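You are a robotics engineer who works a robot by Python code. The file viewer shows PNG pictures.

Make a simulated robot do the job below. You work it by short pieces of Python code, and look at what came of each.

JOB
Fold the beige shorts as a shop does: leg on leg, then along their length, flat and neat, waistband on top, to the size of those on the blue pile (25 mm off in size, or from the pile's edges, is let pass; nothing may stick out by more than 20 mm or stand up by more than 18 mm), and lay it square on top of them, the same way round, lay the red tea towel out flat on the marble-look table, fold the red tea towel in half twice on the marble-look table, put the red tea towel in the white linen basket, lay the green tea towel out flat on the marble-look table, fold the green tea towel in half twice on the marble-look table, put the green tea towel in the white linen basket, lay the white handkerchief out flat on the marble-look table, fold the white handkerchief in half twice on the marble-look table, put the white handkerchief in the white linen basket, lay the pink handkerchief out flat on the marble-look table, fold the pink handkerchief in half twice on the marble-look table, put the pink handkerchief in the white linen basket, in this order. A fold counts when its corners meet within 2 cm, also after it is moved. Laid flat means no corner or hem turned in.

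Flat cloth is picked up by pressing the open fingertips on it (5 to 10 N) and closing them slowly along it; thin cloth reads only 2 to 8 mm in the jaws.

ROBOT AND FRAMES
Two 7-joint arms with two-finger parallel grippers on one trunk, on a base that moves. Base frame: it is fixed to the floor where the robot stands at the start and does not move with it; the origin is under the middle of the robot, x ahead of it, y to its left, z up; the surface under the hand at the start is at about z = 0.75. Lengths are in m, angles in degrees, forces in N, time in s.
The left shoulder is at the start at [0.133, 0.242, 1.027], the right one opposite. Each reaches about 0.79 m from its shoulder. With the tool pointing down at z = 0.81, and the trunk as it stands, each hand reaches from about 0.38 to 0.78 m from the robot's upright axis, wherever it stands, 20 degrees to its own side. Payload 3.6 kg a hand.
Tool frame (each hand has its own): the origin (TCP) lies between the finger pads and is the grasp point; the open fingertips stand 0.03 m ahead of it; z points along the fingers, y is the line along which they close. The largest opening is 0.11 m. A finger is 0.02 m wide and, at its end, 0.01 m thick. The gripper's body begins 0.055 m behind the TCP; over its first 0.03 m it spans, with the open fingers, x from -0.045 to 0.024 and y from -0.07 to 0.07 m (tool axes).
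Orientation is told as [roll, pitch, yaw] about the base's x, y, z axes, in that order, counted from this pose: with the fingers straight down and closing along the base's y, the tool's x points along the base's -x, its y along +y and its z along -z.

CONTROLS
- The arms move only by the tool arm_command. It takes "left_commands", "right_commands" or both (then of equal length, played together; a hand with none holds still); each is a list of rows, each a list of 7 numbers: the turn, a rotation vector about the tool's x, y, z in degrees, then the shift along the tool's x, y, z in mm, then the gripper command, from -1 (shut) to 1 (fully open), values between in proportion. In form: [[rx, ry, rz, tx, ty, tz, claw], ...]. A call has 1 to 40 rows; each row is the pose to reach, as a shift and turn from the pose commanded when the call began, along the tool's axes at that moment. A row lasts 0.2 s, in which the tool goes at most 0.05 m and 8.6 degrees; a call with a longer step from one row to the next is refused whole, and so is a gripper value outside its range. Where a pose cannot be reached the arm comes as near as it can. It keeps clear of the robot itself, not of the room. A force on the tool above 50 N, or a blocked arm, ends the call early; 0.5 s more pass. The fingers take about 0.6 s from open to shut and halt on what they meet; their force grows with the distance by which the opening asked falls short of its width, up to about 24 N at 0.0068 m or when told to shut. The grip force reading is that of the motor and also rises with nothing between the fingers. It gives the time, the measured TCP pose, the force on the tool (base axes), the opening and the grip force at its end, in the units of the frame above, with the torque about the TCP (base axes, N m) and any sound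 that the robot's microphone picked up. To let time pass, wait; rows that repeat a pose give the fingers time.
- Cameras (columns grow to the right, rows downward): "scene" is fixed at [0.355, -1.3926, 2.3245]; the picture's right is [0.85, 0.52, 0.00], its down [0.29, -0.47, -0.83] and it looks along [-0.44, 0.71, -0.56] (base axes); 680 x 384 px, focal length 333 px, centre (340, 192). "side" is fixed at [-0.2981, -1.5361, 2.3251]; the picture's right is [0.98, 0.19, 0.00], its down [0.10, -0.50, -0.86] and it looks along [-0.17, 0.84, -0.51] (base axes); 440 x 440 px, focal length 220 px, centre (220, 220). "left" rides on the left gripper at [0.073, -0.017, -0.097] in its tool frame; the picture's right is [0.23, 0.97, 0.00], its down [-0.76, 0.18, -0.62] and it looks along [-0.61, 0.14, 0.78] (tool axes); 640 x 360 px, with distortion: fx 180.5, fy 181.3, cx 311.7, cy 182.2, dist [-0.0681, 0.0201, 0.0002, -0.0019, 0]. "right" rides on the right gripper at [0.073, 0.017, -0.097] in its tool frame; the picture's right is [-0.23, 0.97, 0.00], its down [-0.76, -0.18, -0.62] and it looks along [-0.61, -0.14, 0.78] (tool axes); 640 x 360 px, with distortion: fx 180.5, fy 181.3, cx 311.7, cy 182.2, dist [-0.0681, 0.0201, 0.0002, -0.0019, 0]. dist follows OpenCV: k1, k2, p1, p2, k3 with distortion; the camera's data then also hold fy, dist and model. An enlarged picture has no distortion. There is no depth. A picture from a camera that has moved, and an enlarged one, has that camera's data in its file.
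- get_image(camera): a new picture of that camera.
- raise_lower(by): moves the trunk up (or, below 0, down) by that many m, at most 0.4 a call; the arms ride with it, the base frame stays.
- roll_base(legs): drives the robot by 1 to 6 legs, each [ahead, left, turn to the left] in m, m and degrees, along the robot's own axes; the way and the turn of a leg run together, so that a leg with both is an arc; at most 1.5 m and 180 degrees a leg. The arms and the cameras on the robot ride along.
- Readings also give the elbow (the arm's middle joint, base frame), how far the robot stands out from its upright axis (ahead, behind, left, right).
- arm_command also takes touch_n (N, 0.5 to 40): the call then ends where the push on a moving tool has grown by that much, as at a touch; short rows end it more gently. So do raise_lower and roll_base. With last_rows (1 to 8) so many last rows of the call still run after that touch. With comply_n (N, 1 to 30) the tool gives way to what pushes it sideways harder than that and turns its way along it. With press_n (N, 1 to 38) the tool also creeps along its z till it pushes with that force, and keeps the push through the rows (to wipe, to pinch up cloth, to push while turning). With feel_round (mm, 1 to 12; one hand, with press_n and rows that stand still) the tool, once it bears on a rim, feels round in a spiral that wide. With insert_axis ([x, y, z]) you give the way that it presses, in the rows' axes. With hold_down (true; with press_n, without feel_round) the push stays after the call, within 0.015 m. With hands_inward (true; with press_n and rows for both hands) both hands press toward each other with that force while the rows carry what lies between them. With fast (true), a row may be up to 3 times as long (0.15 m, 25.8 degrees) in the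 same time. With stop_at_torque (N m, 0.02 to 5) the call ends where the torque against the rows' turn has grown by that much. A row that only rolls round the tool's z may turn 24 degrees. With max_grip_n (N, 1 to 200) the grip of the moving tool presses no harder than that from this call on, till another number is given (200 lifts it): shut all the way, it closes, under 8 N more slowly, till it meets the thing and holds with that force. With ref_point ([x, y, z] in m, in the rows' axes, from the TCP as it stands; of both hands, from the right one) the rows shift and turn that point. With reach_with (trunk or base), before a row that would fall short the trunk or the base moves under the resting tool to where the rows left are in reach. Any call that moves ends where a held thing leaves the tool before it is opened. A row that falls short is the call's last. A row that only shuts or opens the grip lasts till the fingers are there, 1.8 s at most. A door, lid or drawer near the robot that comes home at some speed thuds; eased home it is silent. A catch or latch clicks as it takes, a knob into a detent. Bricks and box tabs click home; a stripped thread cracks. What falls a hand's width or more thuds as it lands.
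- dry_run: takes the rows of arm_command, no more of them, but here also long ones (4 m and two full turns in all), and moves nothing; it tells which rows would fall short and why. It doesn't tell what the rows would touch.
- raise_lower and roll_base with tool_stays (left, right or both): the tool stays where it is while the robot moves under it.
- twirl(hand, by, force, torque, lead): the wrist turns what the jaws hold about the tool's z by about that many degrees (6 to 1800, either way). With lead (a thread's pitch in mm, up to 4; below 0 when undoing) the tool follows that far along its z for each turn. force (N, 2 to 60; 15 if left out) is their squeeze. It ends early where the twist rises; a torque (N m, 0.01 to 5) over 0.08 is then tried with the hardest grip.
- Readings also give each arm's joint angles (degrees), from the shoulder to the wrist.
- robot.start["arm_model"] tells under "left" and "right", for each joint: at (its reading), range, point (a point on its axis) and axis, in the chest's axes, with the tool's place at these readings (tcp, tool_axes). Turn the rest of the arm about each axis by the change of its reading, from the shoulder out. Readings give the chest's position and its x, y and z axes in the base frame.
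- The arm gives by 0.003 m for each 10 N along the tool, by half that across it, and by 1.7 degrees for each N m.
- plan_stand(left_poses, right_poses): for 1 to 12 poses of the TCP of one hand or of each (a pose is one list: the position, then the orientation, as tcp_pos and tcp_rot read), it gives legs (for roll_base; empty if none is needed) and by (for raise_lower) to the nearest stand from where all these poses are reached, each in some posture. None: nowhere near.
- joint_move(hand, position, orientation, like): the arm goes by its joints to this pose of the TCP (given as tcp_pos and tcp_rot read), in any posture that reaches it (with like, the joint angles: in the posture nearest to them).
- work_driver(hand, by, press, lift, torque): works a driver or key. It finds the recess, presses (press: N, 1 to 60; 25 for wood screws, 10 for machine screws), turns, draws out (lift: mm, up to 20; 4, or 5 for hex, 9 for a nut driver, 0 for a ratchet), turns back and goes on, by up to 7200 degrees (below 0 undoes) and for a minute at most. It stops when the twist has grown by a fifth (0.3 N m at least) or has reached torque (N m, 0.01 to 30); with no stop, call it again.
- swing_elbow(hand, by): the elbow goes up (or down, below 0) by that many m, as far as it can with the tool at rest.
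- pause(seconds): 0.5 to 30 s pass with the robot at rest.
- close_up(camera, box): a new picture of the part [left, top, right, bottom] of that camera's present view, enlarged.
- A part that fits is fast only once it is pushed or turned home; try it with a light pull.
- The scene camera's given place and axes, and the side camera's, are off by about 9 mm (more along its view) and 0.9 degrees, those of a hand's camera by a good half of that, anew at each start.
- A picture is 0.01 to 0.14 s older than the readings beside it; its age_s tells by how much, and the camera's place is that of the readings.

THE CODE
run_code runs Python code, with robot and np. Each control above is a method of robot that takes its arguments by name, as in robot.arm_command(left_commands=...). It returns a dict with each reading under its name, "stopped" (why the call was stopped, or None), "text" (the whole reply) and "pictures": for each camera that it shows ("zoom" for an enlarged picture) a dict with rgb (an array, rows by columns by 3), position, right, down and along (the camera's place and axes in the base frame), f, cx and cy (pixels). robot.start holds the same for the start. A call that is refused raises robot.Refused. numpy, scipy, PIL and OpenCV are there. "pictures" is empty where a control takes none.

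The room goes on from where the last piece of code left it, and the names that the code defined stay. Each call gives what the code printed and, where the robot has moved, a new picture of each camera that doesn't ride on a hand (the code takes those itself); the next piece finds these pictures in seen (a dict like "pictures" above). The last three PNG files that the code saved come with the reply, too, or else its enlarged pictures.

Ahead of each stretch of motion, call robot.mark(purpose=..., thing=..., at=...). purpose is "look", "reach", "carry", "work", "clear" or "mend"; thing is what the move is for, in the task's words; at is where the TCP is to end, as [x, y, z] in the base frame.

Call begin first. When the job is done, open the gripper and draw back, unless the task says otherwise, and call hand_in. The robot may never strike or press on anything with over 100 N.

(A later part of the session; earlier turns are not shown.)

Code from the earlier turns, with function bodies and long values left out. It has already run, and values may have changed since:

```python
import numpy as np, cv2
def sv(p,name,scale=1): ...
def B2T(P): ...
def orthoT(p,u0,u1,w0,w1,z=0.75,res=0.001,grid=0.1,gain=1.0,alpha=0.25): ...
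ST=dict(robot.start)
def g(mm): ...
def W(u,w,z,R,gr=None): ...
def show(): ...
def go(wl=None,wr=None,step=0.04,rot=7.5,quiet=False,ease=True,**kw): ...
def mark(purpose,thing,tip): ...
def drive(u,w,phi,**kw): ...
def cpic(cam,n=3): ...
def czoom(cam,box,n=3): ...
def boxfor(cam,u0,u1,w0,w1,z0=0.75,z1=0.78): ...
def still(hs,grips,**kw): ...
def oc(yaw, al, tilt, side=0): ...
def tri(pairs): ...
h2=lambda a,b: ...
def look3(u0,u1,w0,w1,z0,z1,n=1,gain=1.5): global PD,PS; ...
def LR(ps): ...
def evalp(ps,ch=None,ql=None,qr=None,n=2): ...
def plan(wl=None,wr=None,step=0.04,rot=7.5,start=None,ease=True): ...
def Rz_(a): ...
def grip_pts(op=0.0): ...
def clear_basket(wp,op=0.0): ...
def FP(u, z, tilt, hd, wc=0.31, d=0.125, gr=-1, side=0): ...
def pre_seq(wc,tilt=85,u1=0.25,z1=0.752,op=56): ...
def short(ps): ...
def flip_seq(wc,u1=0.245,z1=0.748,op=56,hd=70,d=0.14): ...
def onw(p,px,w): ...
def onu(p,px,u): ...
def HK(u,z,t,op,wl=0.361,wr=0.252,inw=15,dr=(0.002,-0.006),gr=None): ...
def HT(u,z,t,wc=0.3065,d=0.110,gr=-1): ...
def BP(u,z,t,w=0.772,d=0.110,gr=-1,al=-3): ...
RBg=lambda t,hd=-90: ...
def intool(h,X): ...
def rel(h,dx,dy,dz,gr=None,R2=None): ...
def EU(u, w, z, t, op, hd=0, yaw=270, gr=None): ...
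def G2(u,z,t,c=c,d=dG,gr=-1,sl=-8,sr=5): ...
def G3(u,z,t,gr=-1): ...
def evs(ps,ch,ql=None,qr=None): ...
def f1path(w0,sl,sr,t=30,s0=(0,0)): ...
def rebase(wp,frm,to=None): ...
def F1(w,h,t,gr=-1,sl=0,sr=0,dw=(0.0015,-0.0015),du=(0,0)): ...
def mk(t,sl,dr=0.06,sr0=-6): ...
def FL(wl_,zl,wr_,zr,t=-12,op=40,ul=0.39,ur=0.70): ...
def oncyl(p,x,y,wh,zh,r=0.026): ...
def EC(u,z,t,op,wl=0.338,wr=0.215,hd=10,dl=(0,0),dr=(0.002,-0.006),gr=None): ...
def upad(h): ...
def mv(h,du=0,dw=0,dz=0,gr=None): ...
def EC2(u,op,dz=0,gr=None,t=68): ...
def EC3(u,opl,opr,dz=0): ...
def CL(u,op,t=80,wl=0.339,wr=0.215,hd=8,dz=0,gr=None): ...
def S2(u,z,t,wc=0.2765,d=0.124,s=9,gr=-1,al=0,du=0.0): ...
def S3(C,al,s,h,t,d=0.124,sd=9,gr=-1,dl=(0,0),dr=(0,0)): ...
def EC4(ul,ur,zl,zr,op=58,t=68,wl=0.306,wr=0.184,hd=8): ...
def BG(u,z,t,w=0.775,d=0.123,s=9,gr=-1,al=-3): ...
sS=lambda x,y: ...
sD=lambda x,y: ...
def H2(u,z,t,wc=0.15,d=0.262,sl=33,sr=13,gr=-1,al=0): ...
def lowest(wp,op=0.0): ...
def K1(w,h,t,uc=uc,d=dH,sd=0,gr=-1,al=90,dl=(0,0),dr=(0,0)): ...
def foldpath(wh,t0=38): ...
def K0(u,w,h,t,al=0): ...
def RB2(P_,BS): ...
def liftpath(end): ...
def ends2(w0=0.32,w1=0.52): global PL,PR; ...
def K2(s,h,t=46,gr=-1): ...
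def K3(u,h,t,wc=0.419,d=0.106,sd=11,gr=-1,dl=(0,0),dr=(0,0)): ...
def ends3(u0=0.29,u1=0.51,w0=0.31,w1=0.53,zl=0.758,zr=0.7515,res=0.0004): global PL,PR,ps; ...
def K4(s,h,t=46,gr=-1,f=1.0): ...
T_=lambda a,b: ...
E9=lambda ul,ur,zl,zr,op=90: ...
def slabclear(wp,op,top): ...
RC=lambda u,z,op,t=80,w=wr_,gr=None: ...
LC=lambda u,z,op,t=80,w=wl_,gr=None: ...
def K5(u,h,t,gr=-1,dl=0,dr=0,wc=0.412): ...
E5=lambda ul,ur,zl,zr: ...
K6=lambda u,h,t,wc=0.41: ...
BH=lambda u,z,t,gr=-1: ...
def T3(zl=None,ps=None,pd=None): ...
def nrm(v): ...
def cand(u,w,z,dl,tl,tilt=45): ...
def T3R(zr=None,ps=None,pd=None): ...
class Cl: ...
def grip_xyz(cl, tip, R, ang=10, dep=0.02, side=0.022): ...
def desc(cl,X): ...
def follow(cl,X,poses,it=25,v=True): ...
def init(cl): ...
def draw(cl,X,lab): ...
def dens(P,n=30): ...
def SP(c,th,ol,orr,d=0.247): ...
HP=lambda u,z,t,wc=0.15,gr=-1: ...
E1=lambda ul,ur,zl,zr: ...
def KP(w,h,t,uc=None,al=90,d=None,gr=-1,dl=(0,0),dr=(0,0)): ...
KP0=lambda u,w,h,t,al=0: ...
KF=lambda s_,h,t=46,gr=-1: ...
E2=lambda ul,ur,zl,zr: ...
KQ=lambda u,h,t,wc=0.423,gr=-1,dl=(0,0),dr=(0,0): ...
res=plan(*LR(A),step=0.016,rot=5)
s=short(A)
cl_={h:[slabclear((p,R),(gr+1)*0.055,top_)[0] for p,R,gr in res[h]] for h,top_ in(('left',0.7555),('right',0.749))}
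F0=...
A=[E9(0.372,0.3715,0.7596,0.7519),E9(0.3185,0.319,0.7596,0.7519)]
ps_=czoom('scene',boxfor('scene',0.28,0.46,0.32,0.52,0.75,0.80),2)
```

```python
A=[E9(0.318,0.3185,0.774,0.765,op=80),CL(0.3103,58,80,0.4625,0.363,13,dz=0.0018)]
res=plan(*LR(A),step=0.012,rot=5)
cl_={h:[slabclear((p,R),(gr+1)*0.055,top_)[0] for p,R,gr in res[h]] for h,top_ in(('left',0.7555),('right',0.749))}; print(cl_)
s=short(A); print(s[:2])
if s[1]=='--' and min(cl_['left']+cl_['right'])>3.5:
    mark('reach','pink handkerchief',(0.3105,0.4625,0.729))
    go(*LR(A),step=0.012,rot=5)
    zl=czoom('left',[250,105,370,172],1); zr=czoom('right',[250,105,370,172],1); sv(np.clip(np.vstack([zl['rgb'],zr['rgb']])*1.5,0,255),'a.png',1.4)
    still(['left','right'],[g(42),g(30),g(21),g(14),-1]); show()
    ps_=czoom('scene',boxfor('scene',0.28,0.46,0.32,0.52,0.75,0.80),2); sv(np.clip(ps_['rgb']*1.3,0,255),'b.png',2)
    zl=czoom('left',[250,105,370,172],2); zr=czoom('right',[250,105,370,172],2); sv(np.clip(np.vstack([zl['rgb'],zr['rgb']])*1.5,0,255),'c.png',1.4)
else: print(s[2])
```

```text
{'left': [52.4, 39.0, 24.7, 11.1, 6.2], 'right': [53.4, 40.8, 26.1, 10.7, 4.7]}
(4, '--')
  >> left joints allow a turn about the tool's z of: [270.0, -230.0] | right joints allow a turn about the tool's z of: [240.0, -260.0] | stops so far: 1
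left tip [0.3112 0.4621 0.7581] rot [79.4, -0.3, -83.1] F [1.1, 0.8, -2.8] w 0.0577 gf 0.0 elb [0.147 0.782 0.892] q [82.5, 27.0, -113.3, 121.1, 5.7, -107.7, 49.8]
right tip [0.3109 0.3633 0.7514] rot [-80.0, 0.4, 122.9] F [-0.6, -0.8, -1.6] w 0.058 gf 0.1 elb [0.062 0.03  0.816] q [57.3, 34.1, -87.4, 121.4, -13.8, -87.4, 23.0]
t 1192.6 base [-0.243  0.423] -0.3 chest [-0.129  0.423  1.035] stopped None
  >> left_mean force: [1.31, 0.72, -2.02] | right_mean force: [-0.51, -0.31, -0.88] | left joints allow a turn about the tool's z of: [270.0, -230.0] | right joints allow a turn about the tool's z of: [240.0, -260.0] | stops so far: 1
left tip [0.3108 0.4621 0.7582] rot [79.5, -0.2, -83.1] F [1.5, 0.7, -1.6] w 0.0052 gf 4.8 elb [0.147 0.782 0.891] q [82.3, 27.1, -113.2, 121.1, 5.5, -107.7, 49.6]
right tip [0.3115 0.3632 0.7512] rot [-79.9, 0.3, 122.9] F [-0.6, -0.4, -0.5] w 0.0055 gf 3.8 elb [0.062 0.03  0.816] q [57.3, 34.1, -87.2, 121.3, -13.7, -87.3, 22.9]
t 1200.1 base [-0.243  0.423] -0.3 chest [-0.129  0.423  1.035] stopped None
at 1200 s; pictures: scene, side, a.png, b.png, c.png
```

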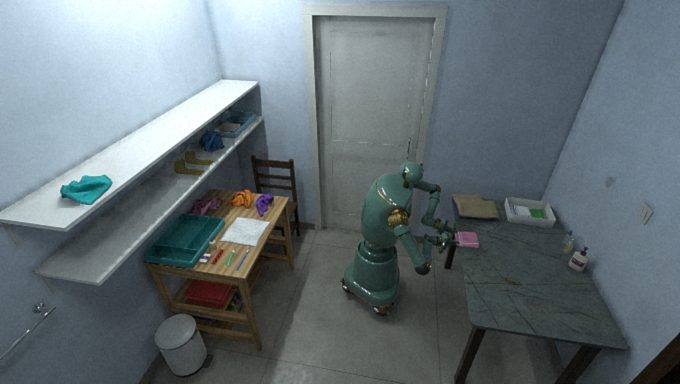

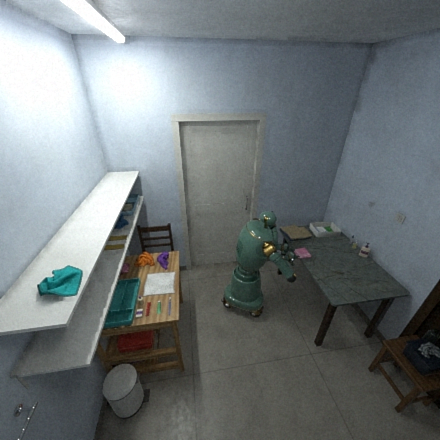

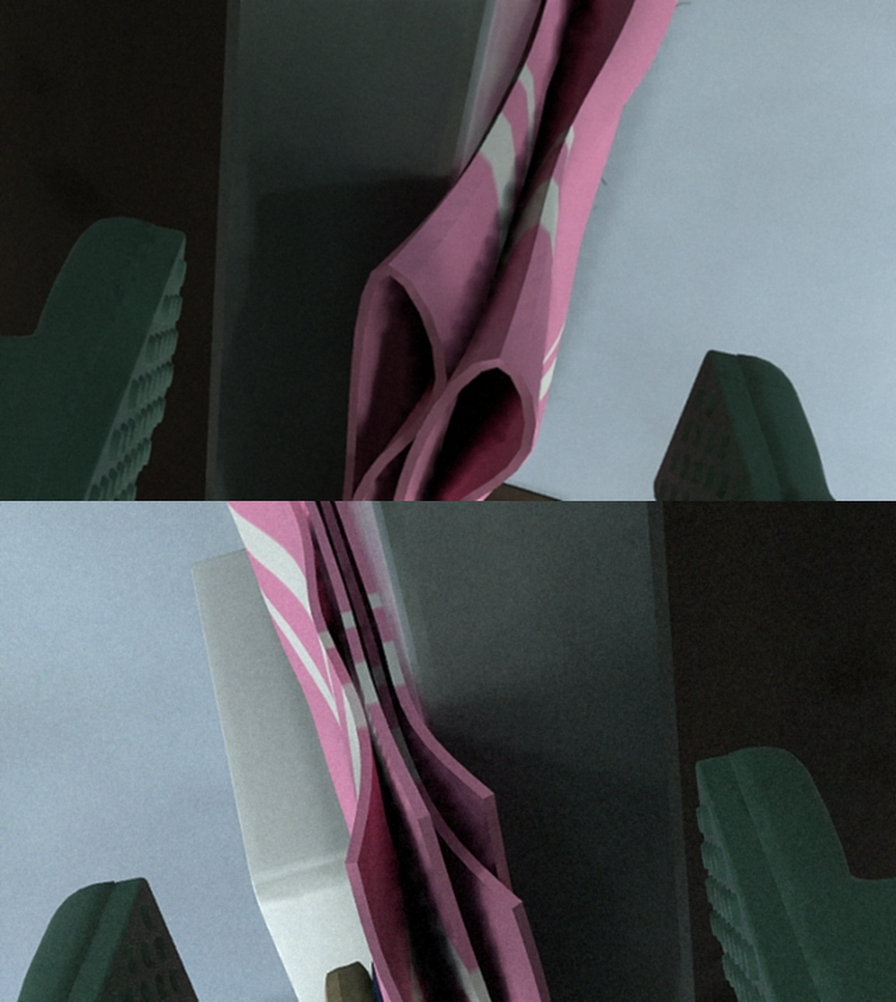

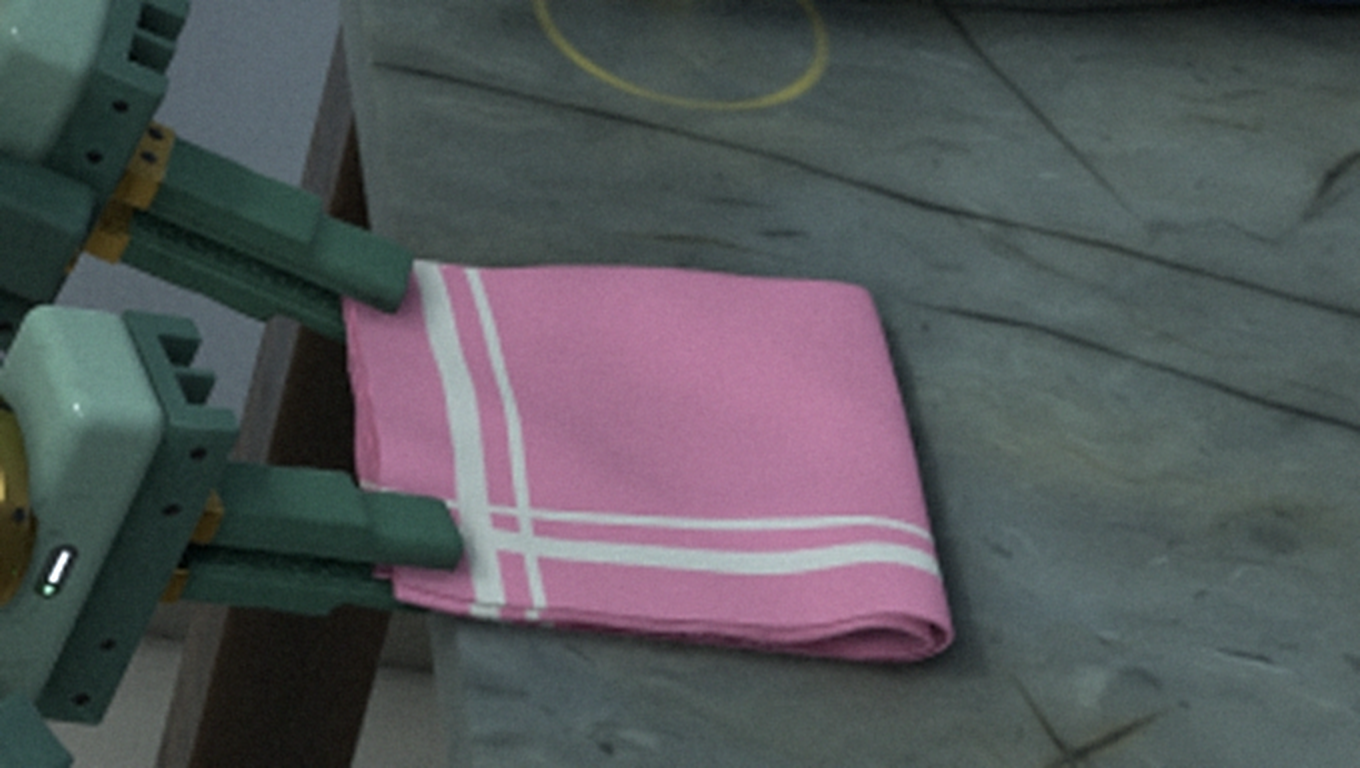

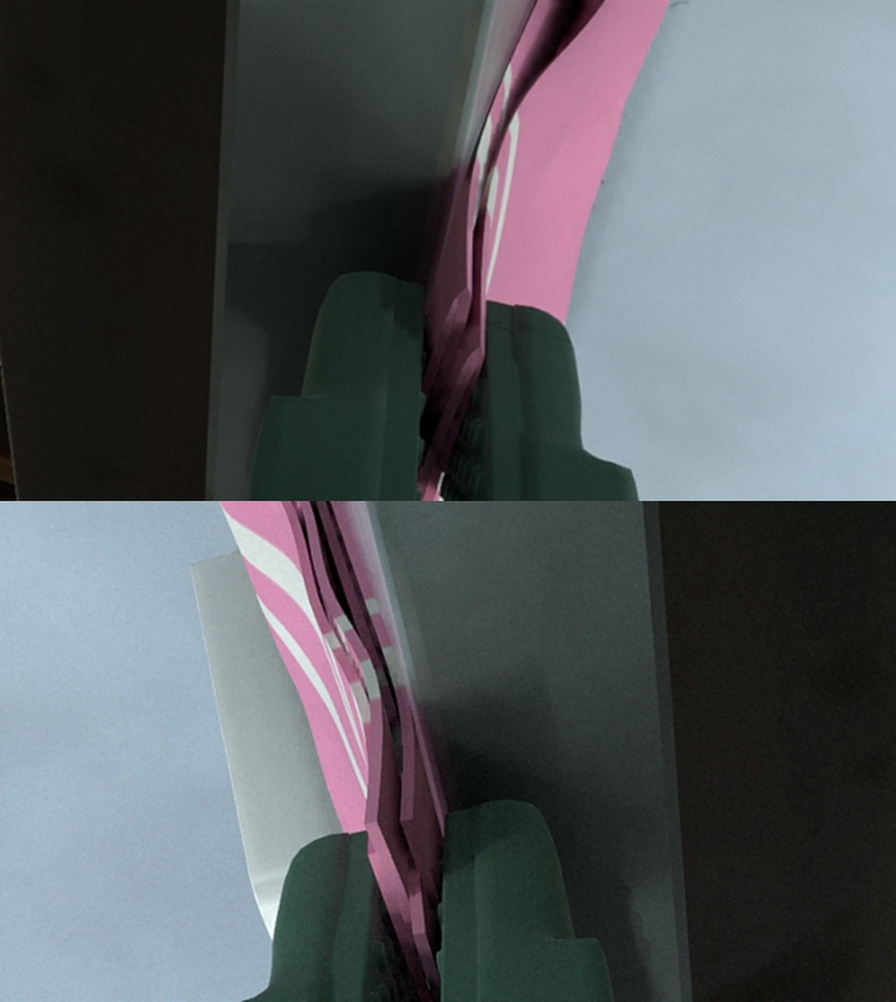

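```python
BB=(0.072,0.655,5)
K7=lambda u,h,t,wc=0.4127:K3(u,h,t,wc=wc,d=0.099,sd=13)
CAR=[K7(0.309,0.02,78),K7(0.335,0.075,66),K7(0.40,0.155,58,0.42),K7(0.49,0.215,56,0.45)]+RB2([BH(0.89,1.0,56)],BB)
print(short(CAR)[:2],evalp(CAR)); print([np.round(B2T(x[0]),3) for x in CAR[-1]])
DOWN=[BH(0.925,0.965,52),BH(0.94,0.925,49),BH(0.935,0.905,48),BH(0.90,0.895,46),BH(0.865,0.872,44),BH(0.843,0.845,42),BH(0.828,0.822,40)]
print(evalp(CAR+RB2(DOWN,BB)))
print([(clear_basket(a[0],0.016),clear_basket(a[1],0.016)) for a in DOWN])
for t in (30,35,40,45,50):
    a=BH(0.825,0.818,t); b=BH(0.81,0.83,t); print(t,clear_basket(a[0],0.016),clear_basket(a[1],0.016),clear_basket(b[0],0.016),clear_basket(b[1],0.016))
PS=czoom('scene',boxfor('scene',0.68,1.0,0.64,0.90,0.75,0.83),3); sv(np.clip(PS['rgb']*1.1,0,255),'a.png',2)
PD=czoom('side',boxfor('side',0.68,1.0,0.64,0.90,0.75,0.83),3); sv(np.clip(PD['rgb']*1.1,0,255),'b.png',2)
```

```text
(12, '--')  l e0.000/0 marg [57, 45, 35, 15, 80, 56, 123] minelbz 0.89 r e0.000/0 marg [66, 23, 61, 14, 105, 63, 150] minelbz 0.82 gap 0.143
[array([0.59 , 0.517, 1.003]), array([0.576, 0.419, 0.997])]
 l e0.001/0 marg [57, 21, 35, 10, 67, 56, 91] minelbz 0.89 r e0.003/1 marg [60, 8, 58, 10, 88, 63, 133] minelbz 0.82 gap 0.143
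[((134, 237), (133, 226)), ((96, 225), (98, 215)), ((78, 210), (81, 200)), ((70, 182), (75, 171)), ((52, 145), (57, 134)), ((36, 115), (36, 104)), ((16, 93), (20, 82))]
30 (30, 106) (30, 95) (33, 100) (36, 89)
35 (21, 97) (22, 87) (32, 92) (27, 82)
40 (13, 88) (15, 77) (24, 84) (18, 73)
45 (4, 77) (8, 66) (15, 74) (9, 64)
50 (2, 65) (1, 56) (6, 65) (0, 53)
at 1200 s; pictures: scene, side, a.png, b.png
```

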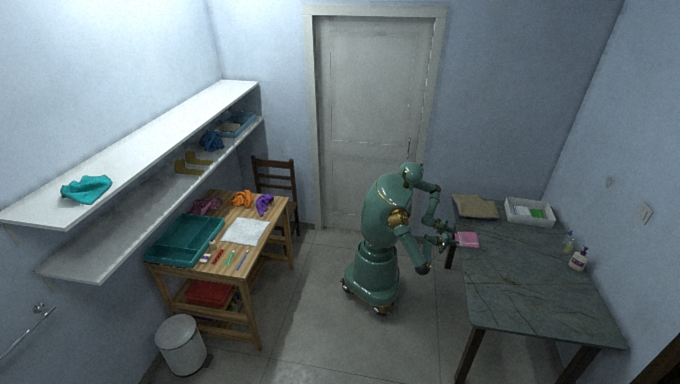

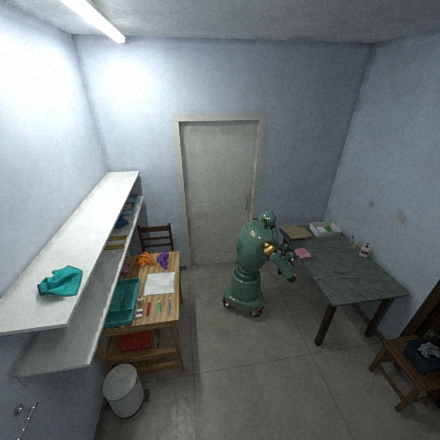

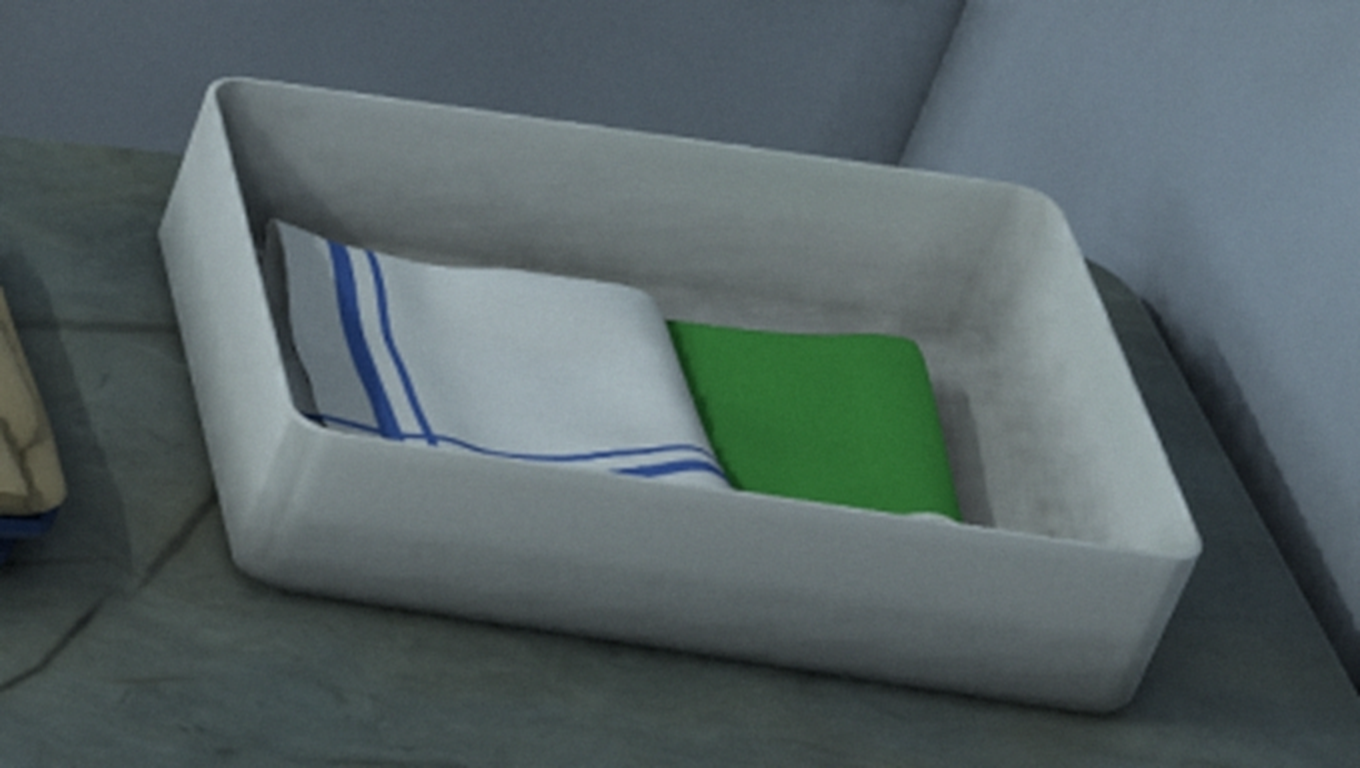

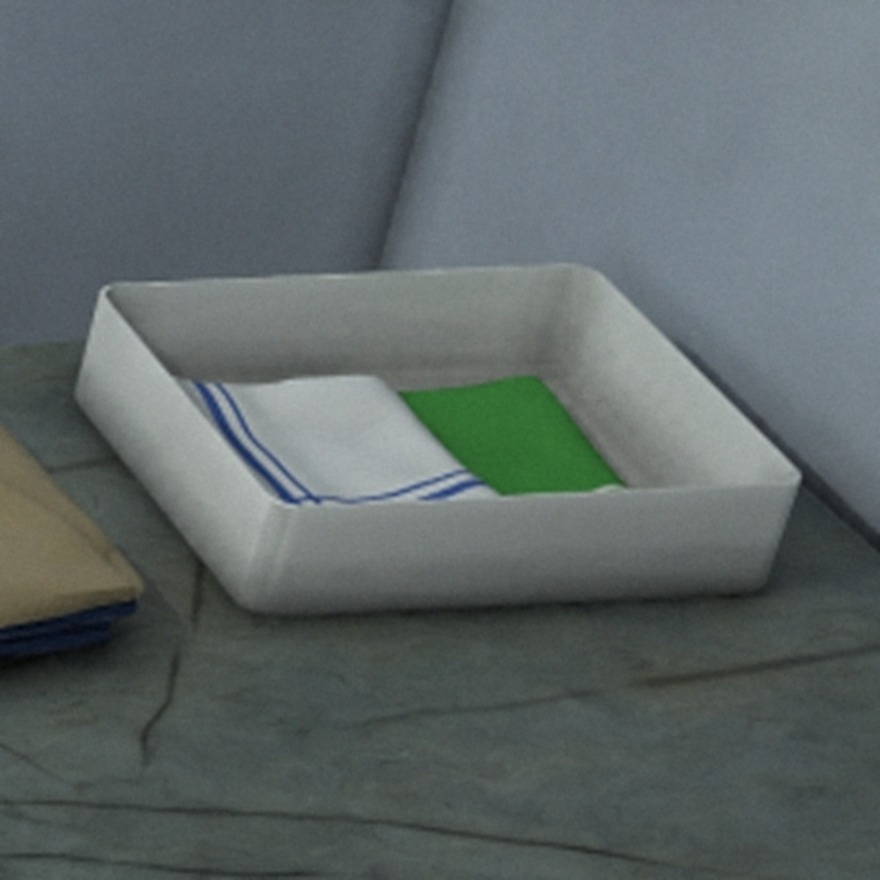

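```python
mark('carry','pink handkerchief',(0.89,0.826,1.0))
r=go(*LR(CAR),step=0.022,rot=5)
if not r['stopped']:
    drive(*BB)
    look3(0.70,1.0,0.64,0.90,0.76,1.02,n=1,gain=1.2)
    PL=cpic('left',1); PR=cpic('right',1); sv(np.clip(np.vstack([PL['rgb'],PR['rgb']])*1.1,0,255),'c.png',1.5)
```

```text
>> left joints allow a turn about the tool's z of: [120.0, -220.0] | right joints allow a turn about the tool's z of: [210.0, -170.0] | stops so far: 1
left tip [0.591  0.5163 1.0019] rot [56.8, -7.2, -90.2] F [1.2, -0.8, -1.2] w 0.005 gf 4.0 elb [0.189 0.754 1.06 ] q [113.2, 22.1, -79.8, 62.0, 85.6, -56.0, -45.9]
right tip [0.5763 0.4192 0.9964] rot [-56.7, -7.3, 111.7] F [-0.6, 1.3, -1.1] w 0.0052 gf 3.3 elb [0.201 0.206 1.016] q [103.1, -0.2, -58.6, 57.0, 52.3, -82.9, -14.1]
t 1204.5 base [-0.243  0.423] -0.3 chest [-0.129  0.423  1.035] stopped None
  >> stops so far: 1
left tip [0.8978 0.8269 1.0018] rot [56.8, -7.2, -84.6] F [1.7, -1.9, -1.6] w 0.005 gf 3.6 elb [0.475 1.024 1.06 ] q [113.2, 22.2, -79.8, 62.2, 85.5, -55.9, -45.8]
right tip [0.8924 0.7283 0.9957] rot [-56.7, -7.4, 117.3] F [-1.2, 2.3, -1.6] w 0.0052 gf 3.9 elb [0.538 0.48  1.016] q [103.1, -0.2, -58.6, 57.1, 52.2, -82.8, -14.0]
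t 1212.2 base [0.076 0.654] 5.3 chest [0.191 0.664 1.035] stopped None
at 1212 s; pictures: scene, side, a.png, b.png, c.png
```

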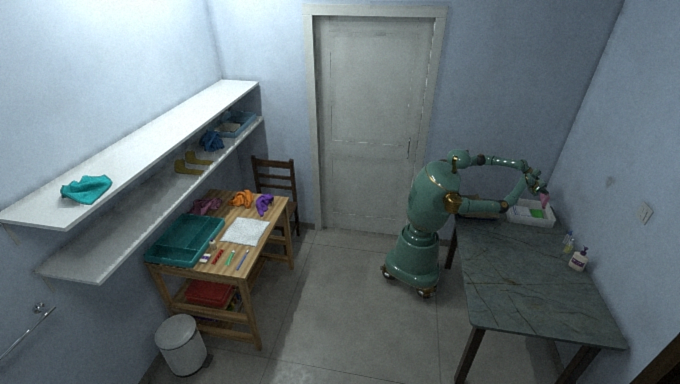

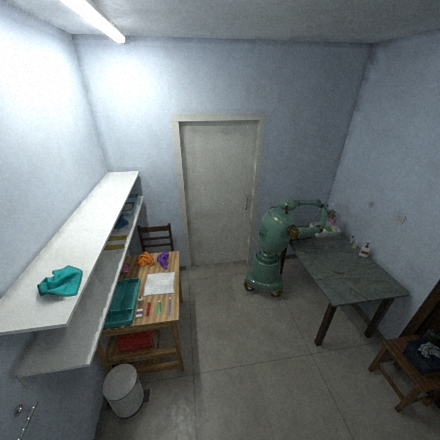

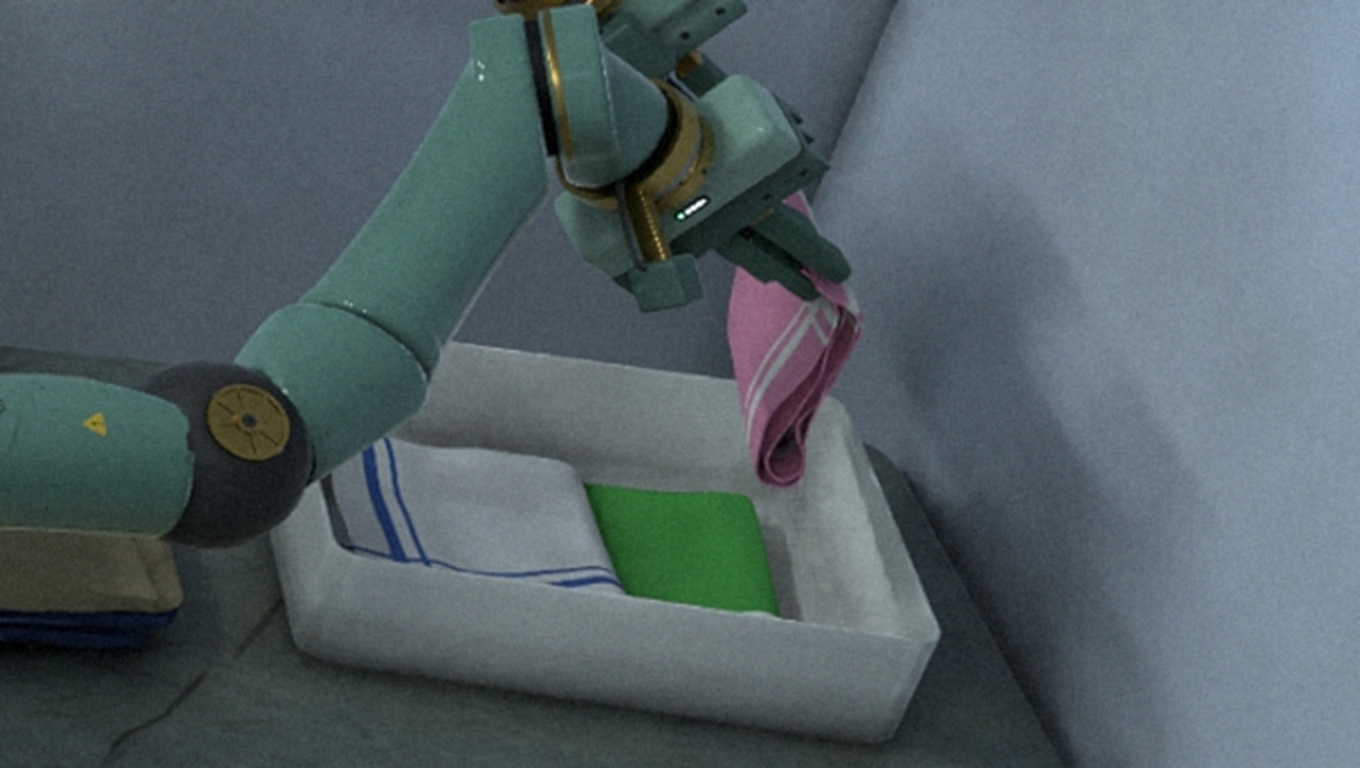

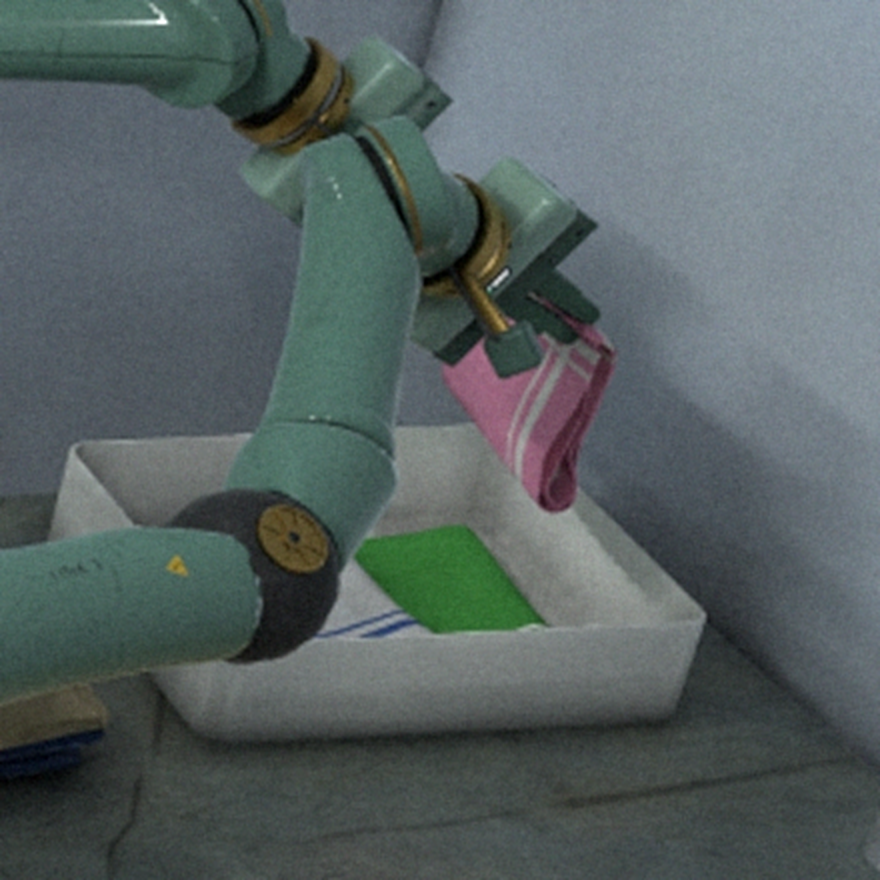

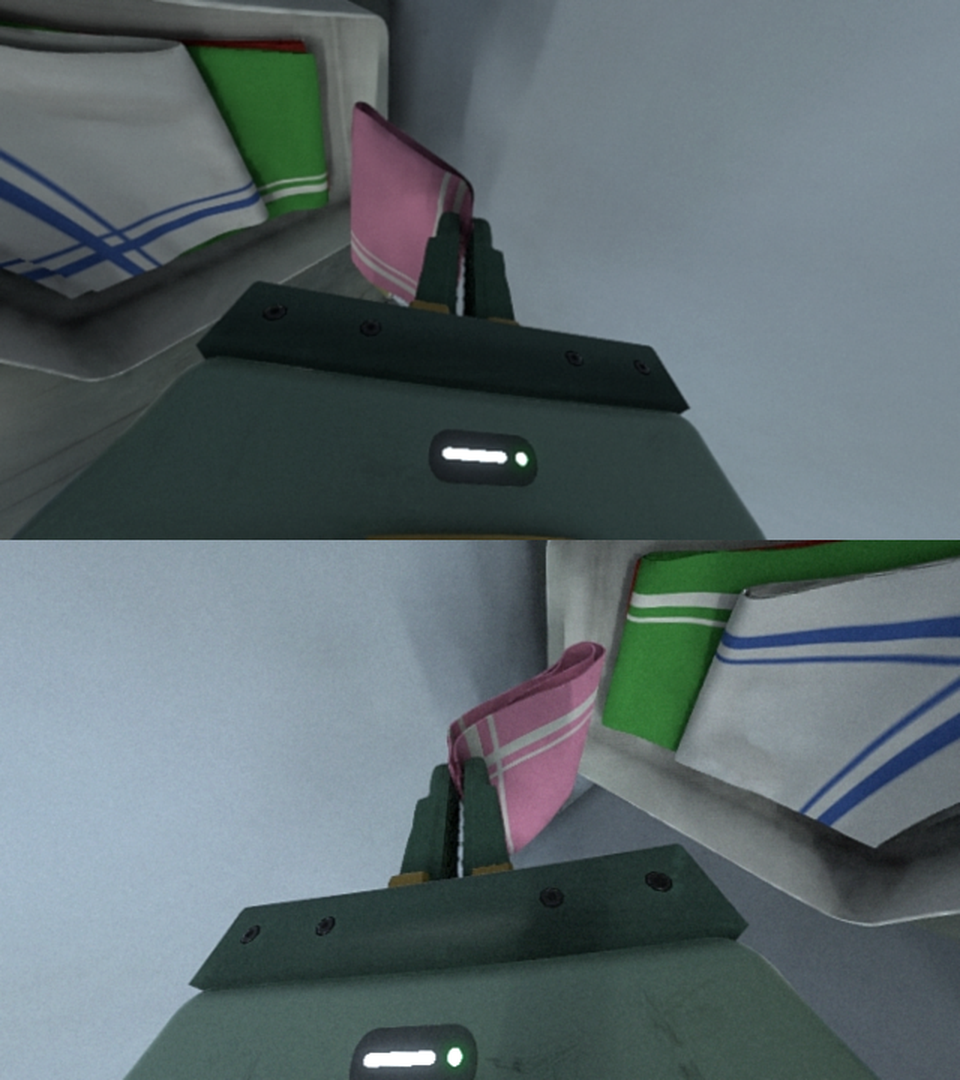

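```python
k=1/1.5
def TT(l=None,r=None,s=None,d=None):
    P_=[]
    if l: P_.append((PL,(l[0]*k,l[1]*k)))
    if r: P_.append((PR,(r[0]*k,(r[1]-540)*k)))
    if s: P_.append((PS,h2(*s)))
    if d: P_.append((PD,h2(*d)))
    return tri(P_)
print('bottom right',TT(None,(600,647),(780,486),(558,512)))
print('bottom left',TT((357,103),(575,795)))
print('green far right',TT((327,207),(638,559)))
print('green far left',TT((313,54),(604,725),(748,494),(466,526)))
print('white fold right',TT((266,218),(743,590)))
print('white fold left',TT((181,43),(677,762),(568,462)))
print('white stripe at fold',TT((255,197),(724,640),(620,585)))
print('white cross',TT((112,250),None,(402,565)))
```

```text
bottom right (array([0.9082, 0.7124, 0.8657]), array([3.3, 1.2, 3. ]))
bottom left (array([0.9122, 0.8445, 0.8873]), array([6.7, 6.7]))
green far right (array([0.9261, 0.6829, 0.7973]), array([0.1, 0.1]))
green far left (array([0.953 , 0.8342, 0.7778]), array([6.6, 5.6, 1.3, 4.4]))
white fold right (array([0.8604, 0.7042, 0.7927]), array([0.7, 0.7]))
white fold left (array([0.8647, 0.8475, 0.7789]), array([5.9, 3.8, 3.9]))
white stripe at fold (array([0.8608, 0.7293, 0.7841]), array([3.9, 4.8, 4.9]))
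white cross (array([0.7529, 0.7267, 0.7764]), array([4.7, 4.7]))
at 1212 s; pictures: none, as the robot has not moved
```

```python
BP=lambda u,z,t,gr=-1:BG(u,z,t,w=0.778,d=0.0965,s=14,gr=gr,al=-4)
D1=[BP(0.918,0.962,53),BP(0.93,0.922,50),BP(0.926,0.903,48),BP(0.895,0.893,45),BP(0.868,0.872,43)]
D2=[BP(0.845,0.846,41),BP(0.828,0.824,39)]
s=short(D1+D2); print(s[:2],evalp(D1+D2),[(clear_basket(a[0],0.006),clear_basket(a[1],0.006)) for a in D1+D2])
if s[1]=='--':
    mark('carry','pink handkerchief',(0.83,0.826,0.825))
    go(*LR(D1),step=0.012,rot=5)
    look3(0.72,1.0,0.66,0.88,0.76,0.90,n=2,gain=1.2)
    PL=cpic('left',1); PR=cpic('right',1); sv(np.clip(np.vstack([PL['rgb'],PR['rgb']])*1.1,0,255),'c.png',1.5)
else: print(s[2])
```

```text
(7, '--')  l e0.000/0 marg [58, 33, 63, 35, 70, 105, 106] minelbz 1.00 r e0.000/0 marg [67, 17, 86, 33, 107, 75, 145] minelbz 0.92 gap 0.144 [((132, 228), (128, 217)), ((98, 213), (94, 203)), ((81, 202), (79, 192)), ((72, 179), (74, 168)), ((56, 149), (58, 139)), ((38, 119), (38, 108)), ((20, 96), (23, 85))]
  >> left joints allow a turn about the tool's z of: [120.0, -220.0] | right joints allow a turn about the tool's z of: [210.0, -170.0] | stops so far: 1
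left tip [0.8705 0.8236 0.8757] rot [44.0, -10.3, -83.8] F [0.7, 0.8, -0.9] w 0.005 gf 4.1 elb [0.475 1.026 1.014] q [104.5, 22.6, -82.0, 62.9, 90.1, -58.6, -46.3]
right tip [0.8648 0.729  0.8692] rot [-43.8, -10.0, 115.6] F [-0.4, -0.4, -1.1] w 0.0052 gf 3.6 elb [0.531 0.474 0.956] q [91.9, 0.5, -57.6, 59.1, 55.2, -84.6, -12.6]
t 1216.4 base [0.076 0.654] 5.3 chest [0.19  0.664 1.036] stopped None
at 1216 s; pictures: scene, side, a.png, b.png, c.png
```

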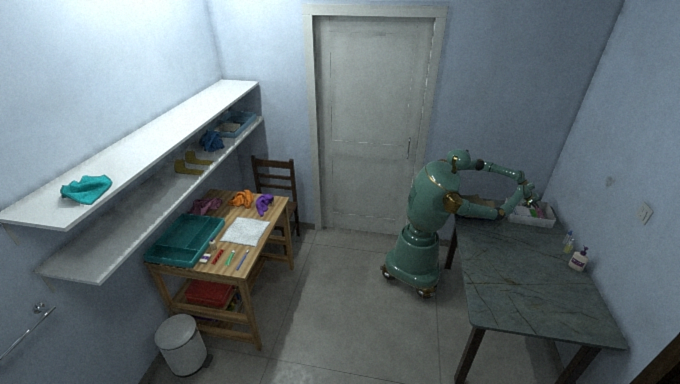

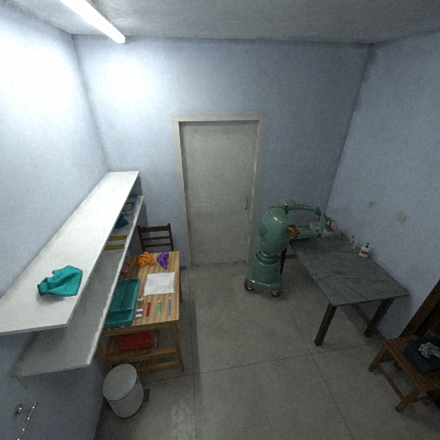

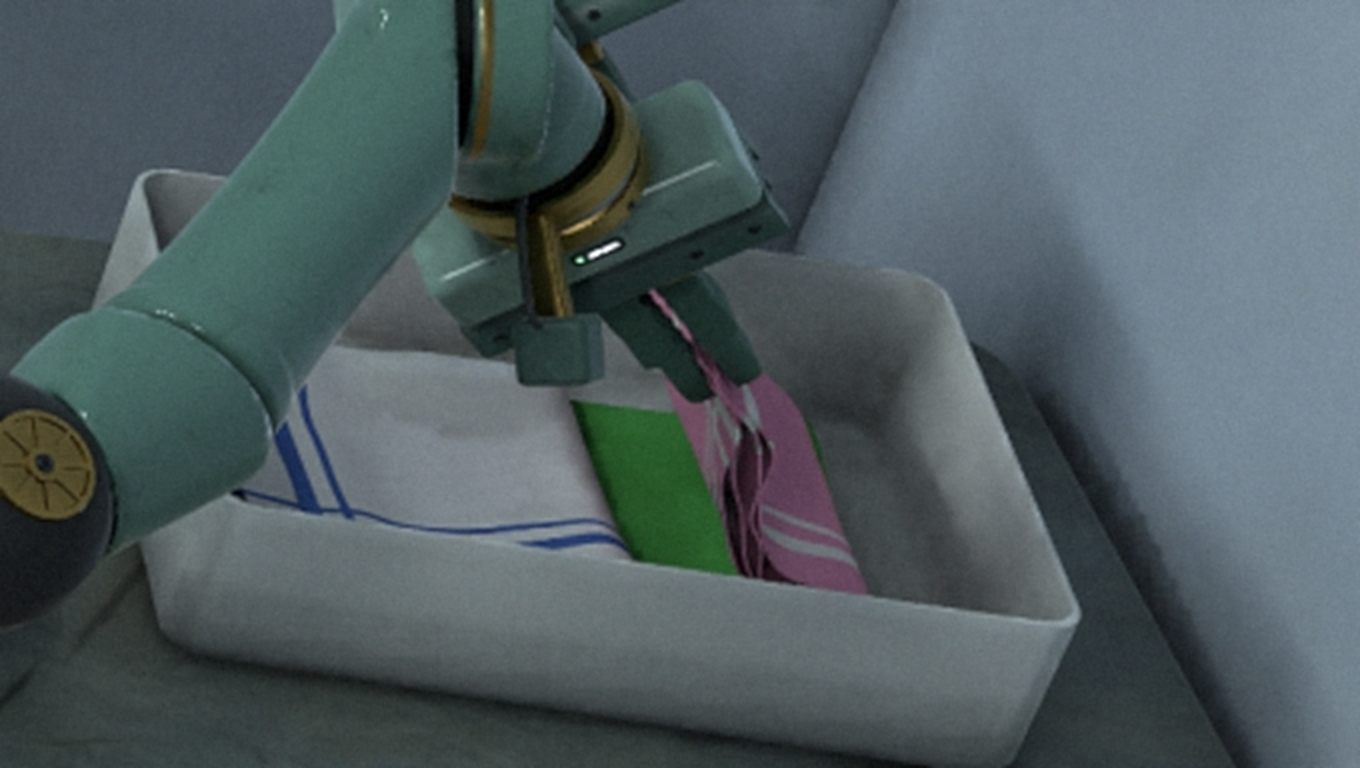

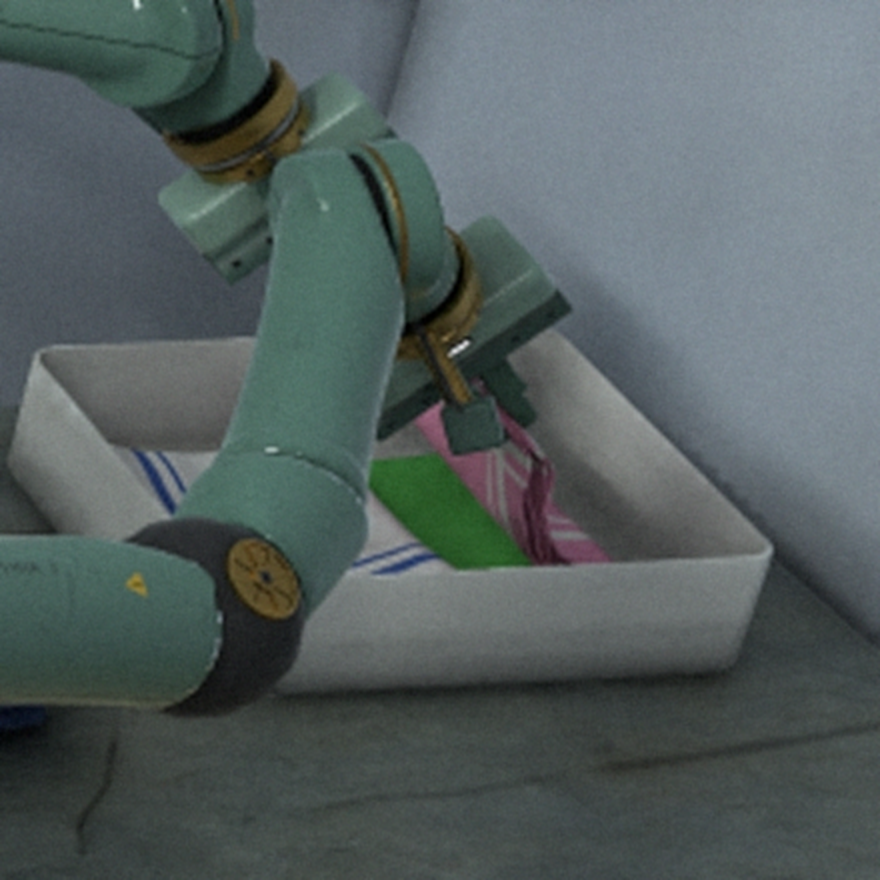

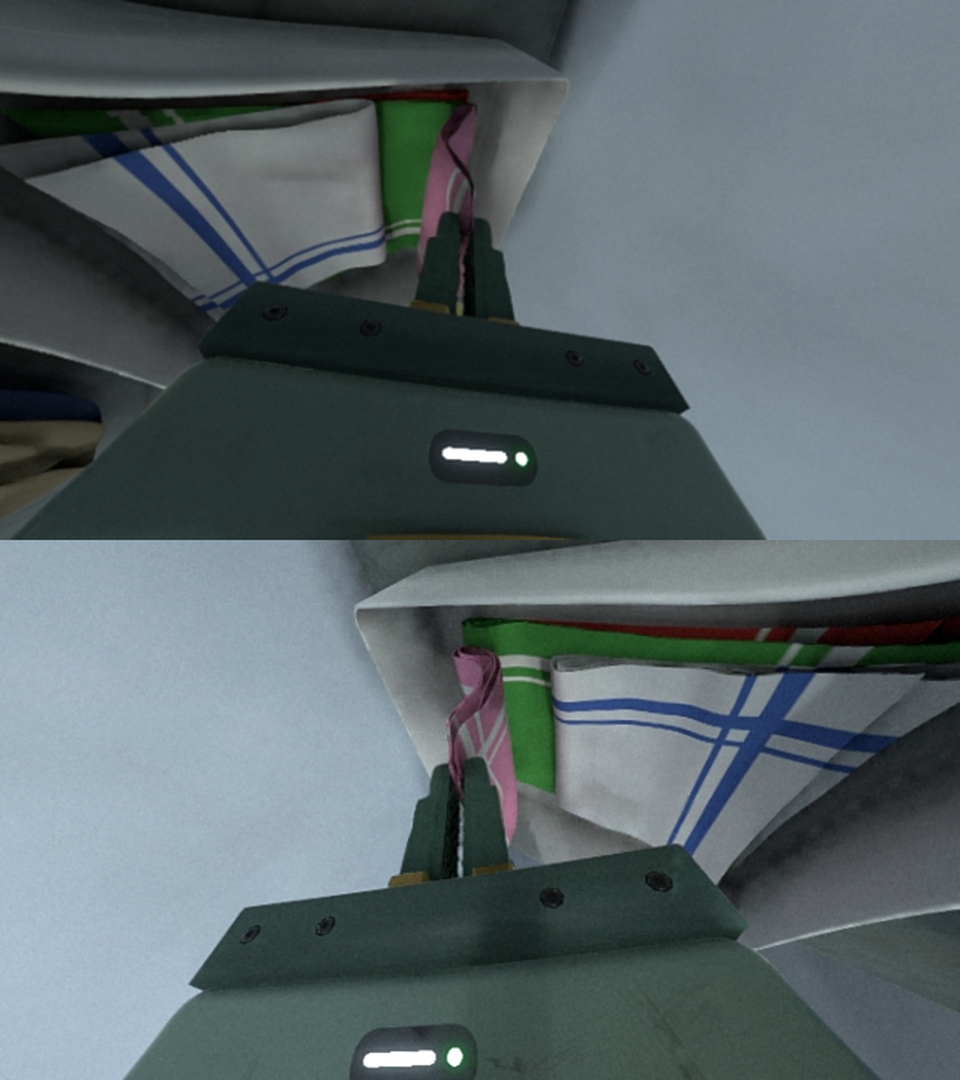

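```python
D2=[BP(0.842,0.850,41),BP(0.821,0.828,39),BP(0.811,0.816,38)]
s=short(D2); print(s[:2],evalp(D2),[(clear_basket(a[0],0.016),clear_basket(a[1],0.016)) for a in D2])
if s[1]=='--':
    go(*LR(D2),step=0.009,rot=5)
    look3(0.72,1.0,0.66,0.88,0.76,0.86,n=2,gain=1.2)
    zl=czoom('left',[200,40,440,175],2); zr=czoom('right',[200,40,440,175],2); sv(np.clip(np.vstack([zl['rgb'],zr['rgb']])*1.2,0,255),'c.png',1.6)
else: print(s[2])
```

```text
(4, '--')  l e0.000/0 marg [66, 48, 61, 65, 75, 104, 129] minelbz 0.99 r e0.000/0 marg [80, 25, 88, 61, 107, 72, 162] minelbz 0.91 gap 0.143 [((41, 119), (41, 109)), ((24, 93), (21, 82)), ((13, 79), (7, 69))]
  >> left joints allow a turn about the tool's z of: [130.0, -210.0] | right joints allow a turn about the tool's z of: [200.0, -180.0] | stops so far: 1
left tip [0.8137 0.8282 0.8187] rot [38.9, -11.0, -82.7] F [0.5, 0.8, -0.8] w 0.005 gf 4.4 elb [0.455 1.065 0.993] q [100.5, 30.4, -84.9, 78.7, 85.6, -60.3, -35.1]
right tip [0.8089 0.7323 0.8127] rot [-39.0, -11.2, 114.6] F [-0.3, -0.3, -1.2] w 0.0052 gf 3.6 elb [0.521 0.451 0.914] q [84.2, 4.8, -60.3, 73.3, 57.3, -91.8, -1.9]
t 1218.9 base [0.076 0.654] 5.3 chest [0.19  0.664 1.035] stopped None
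at 1219 s; pictures: scene, side, a.png, b.png, c.png
```

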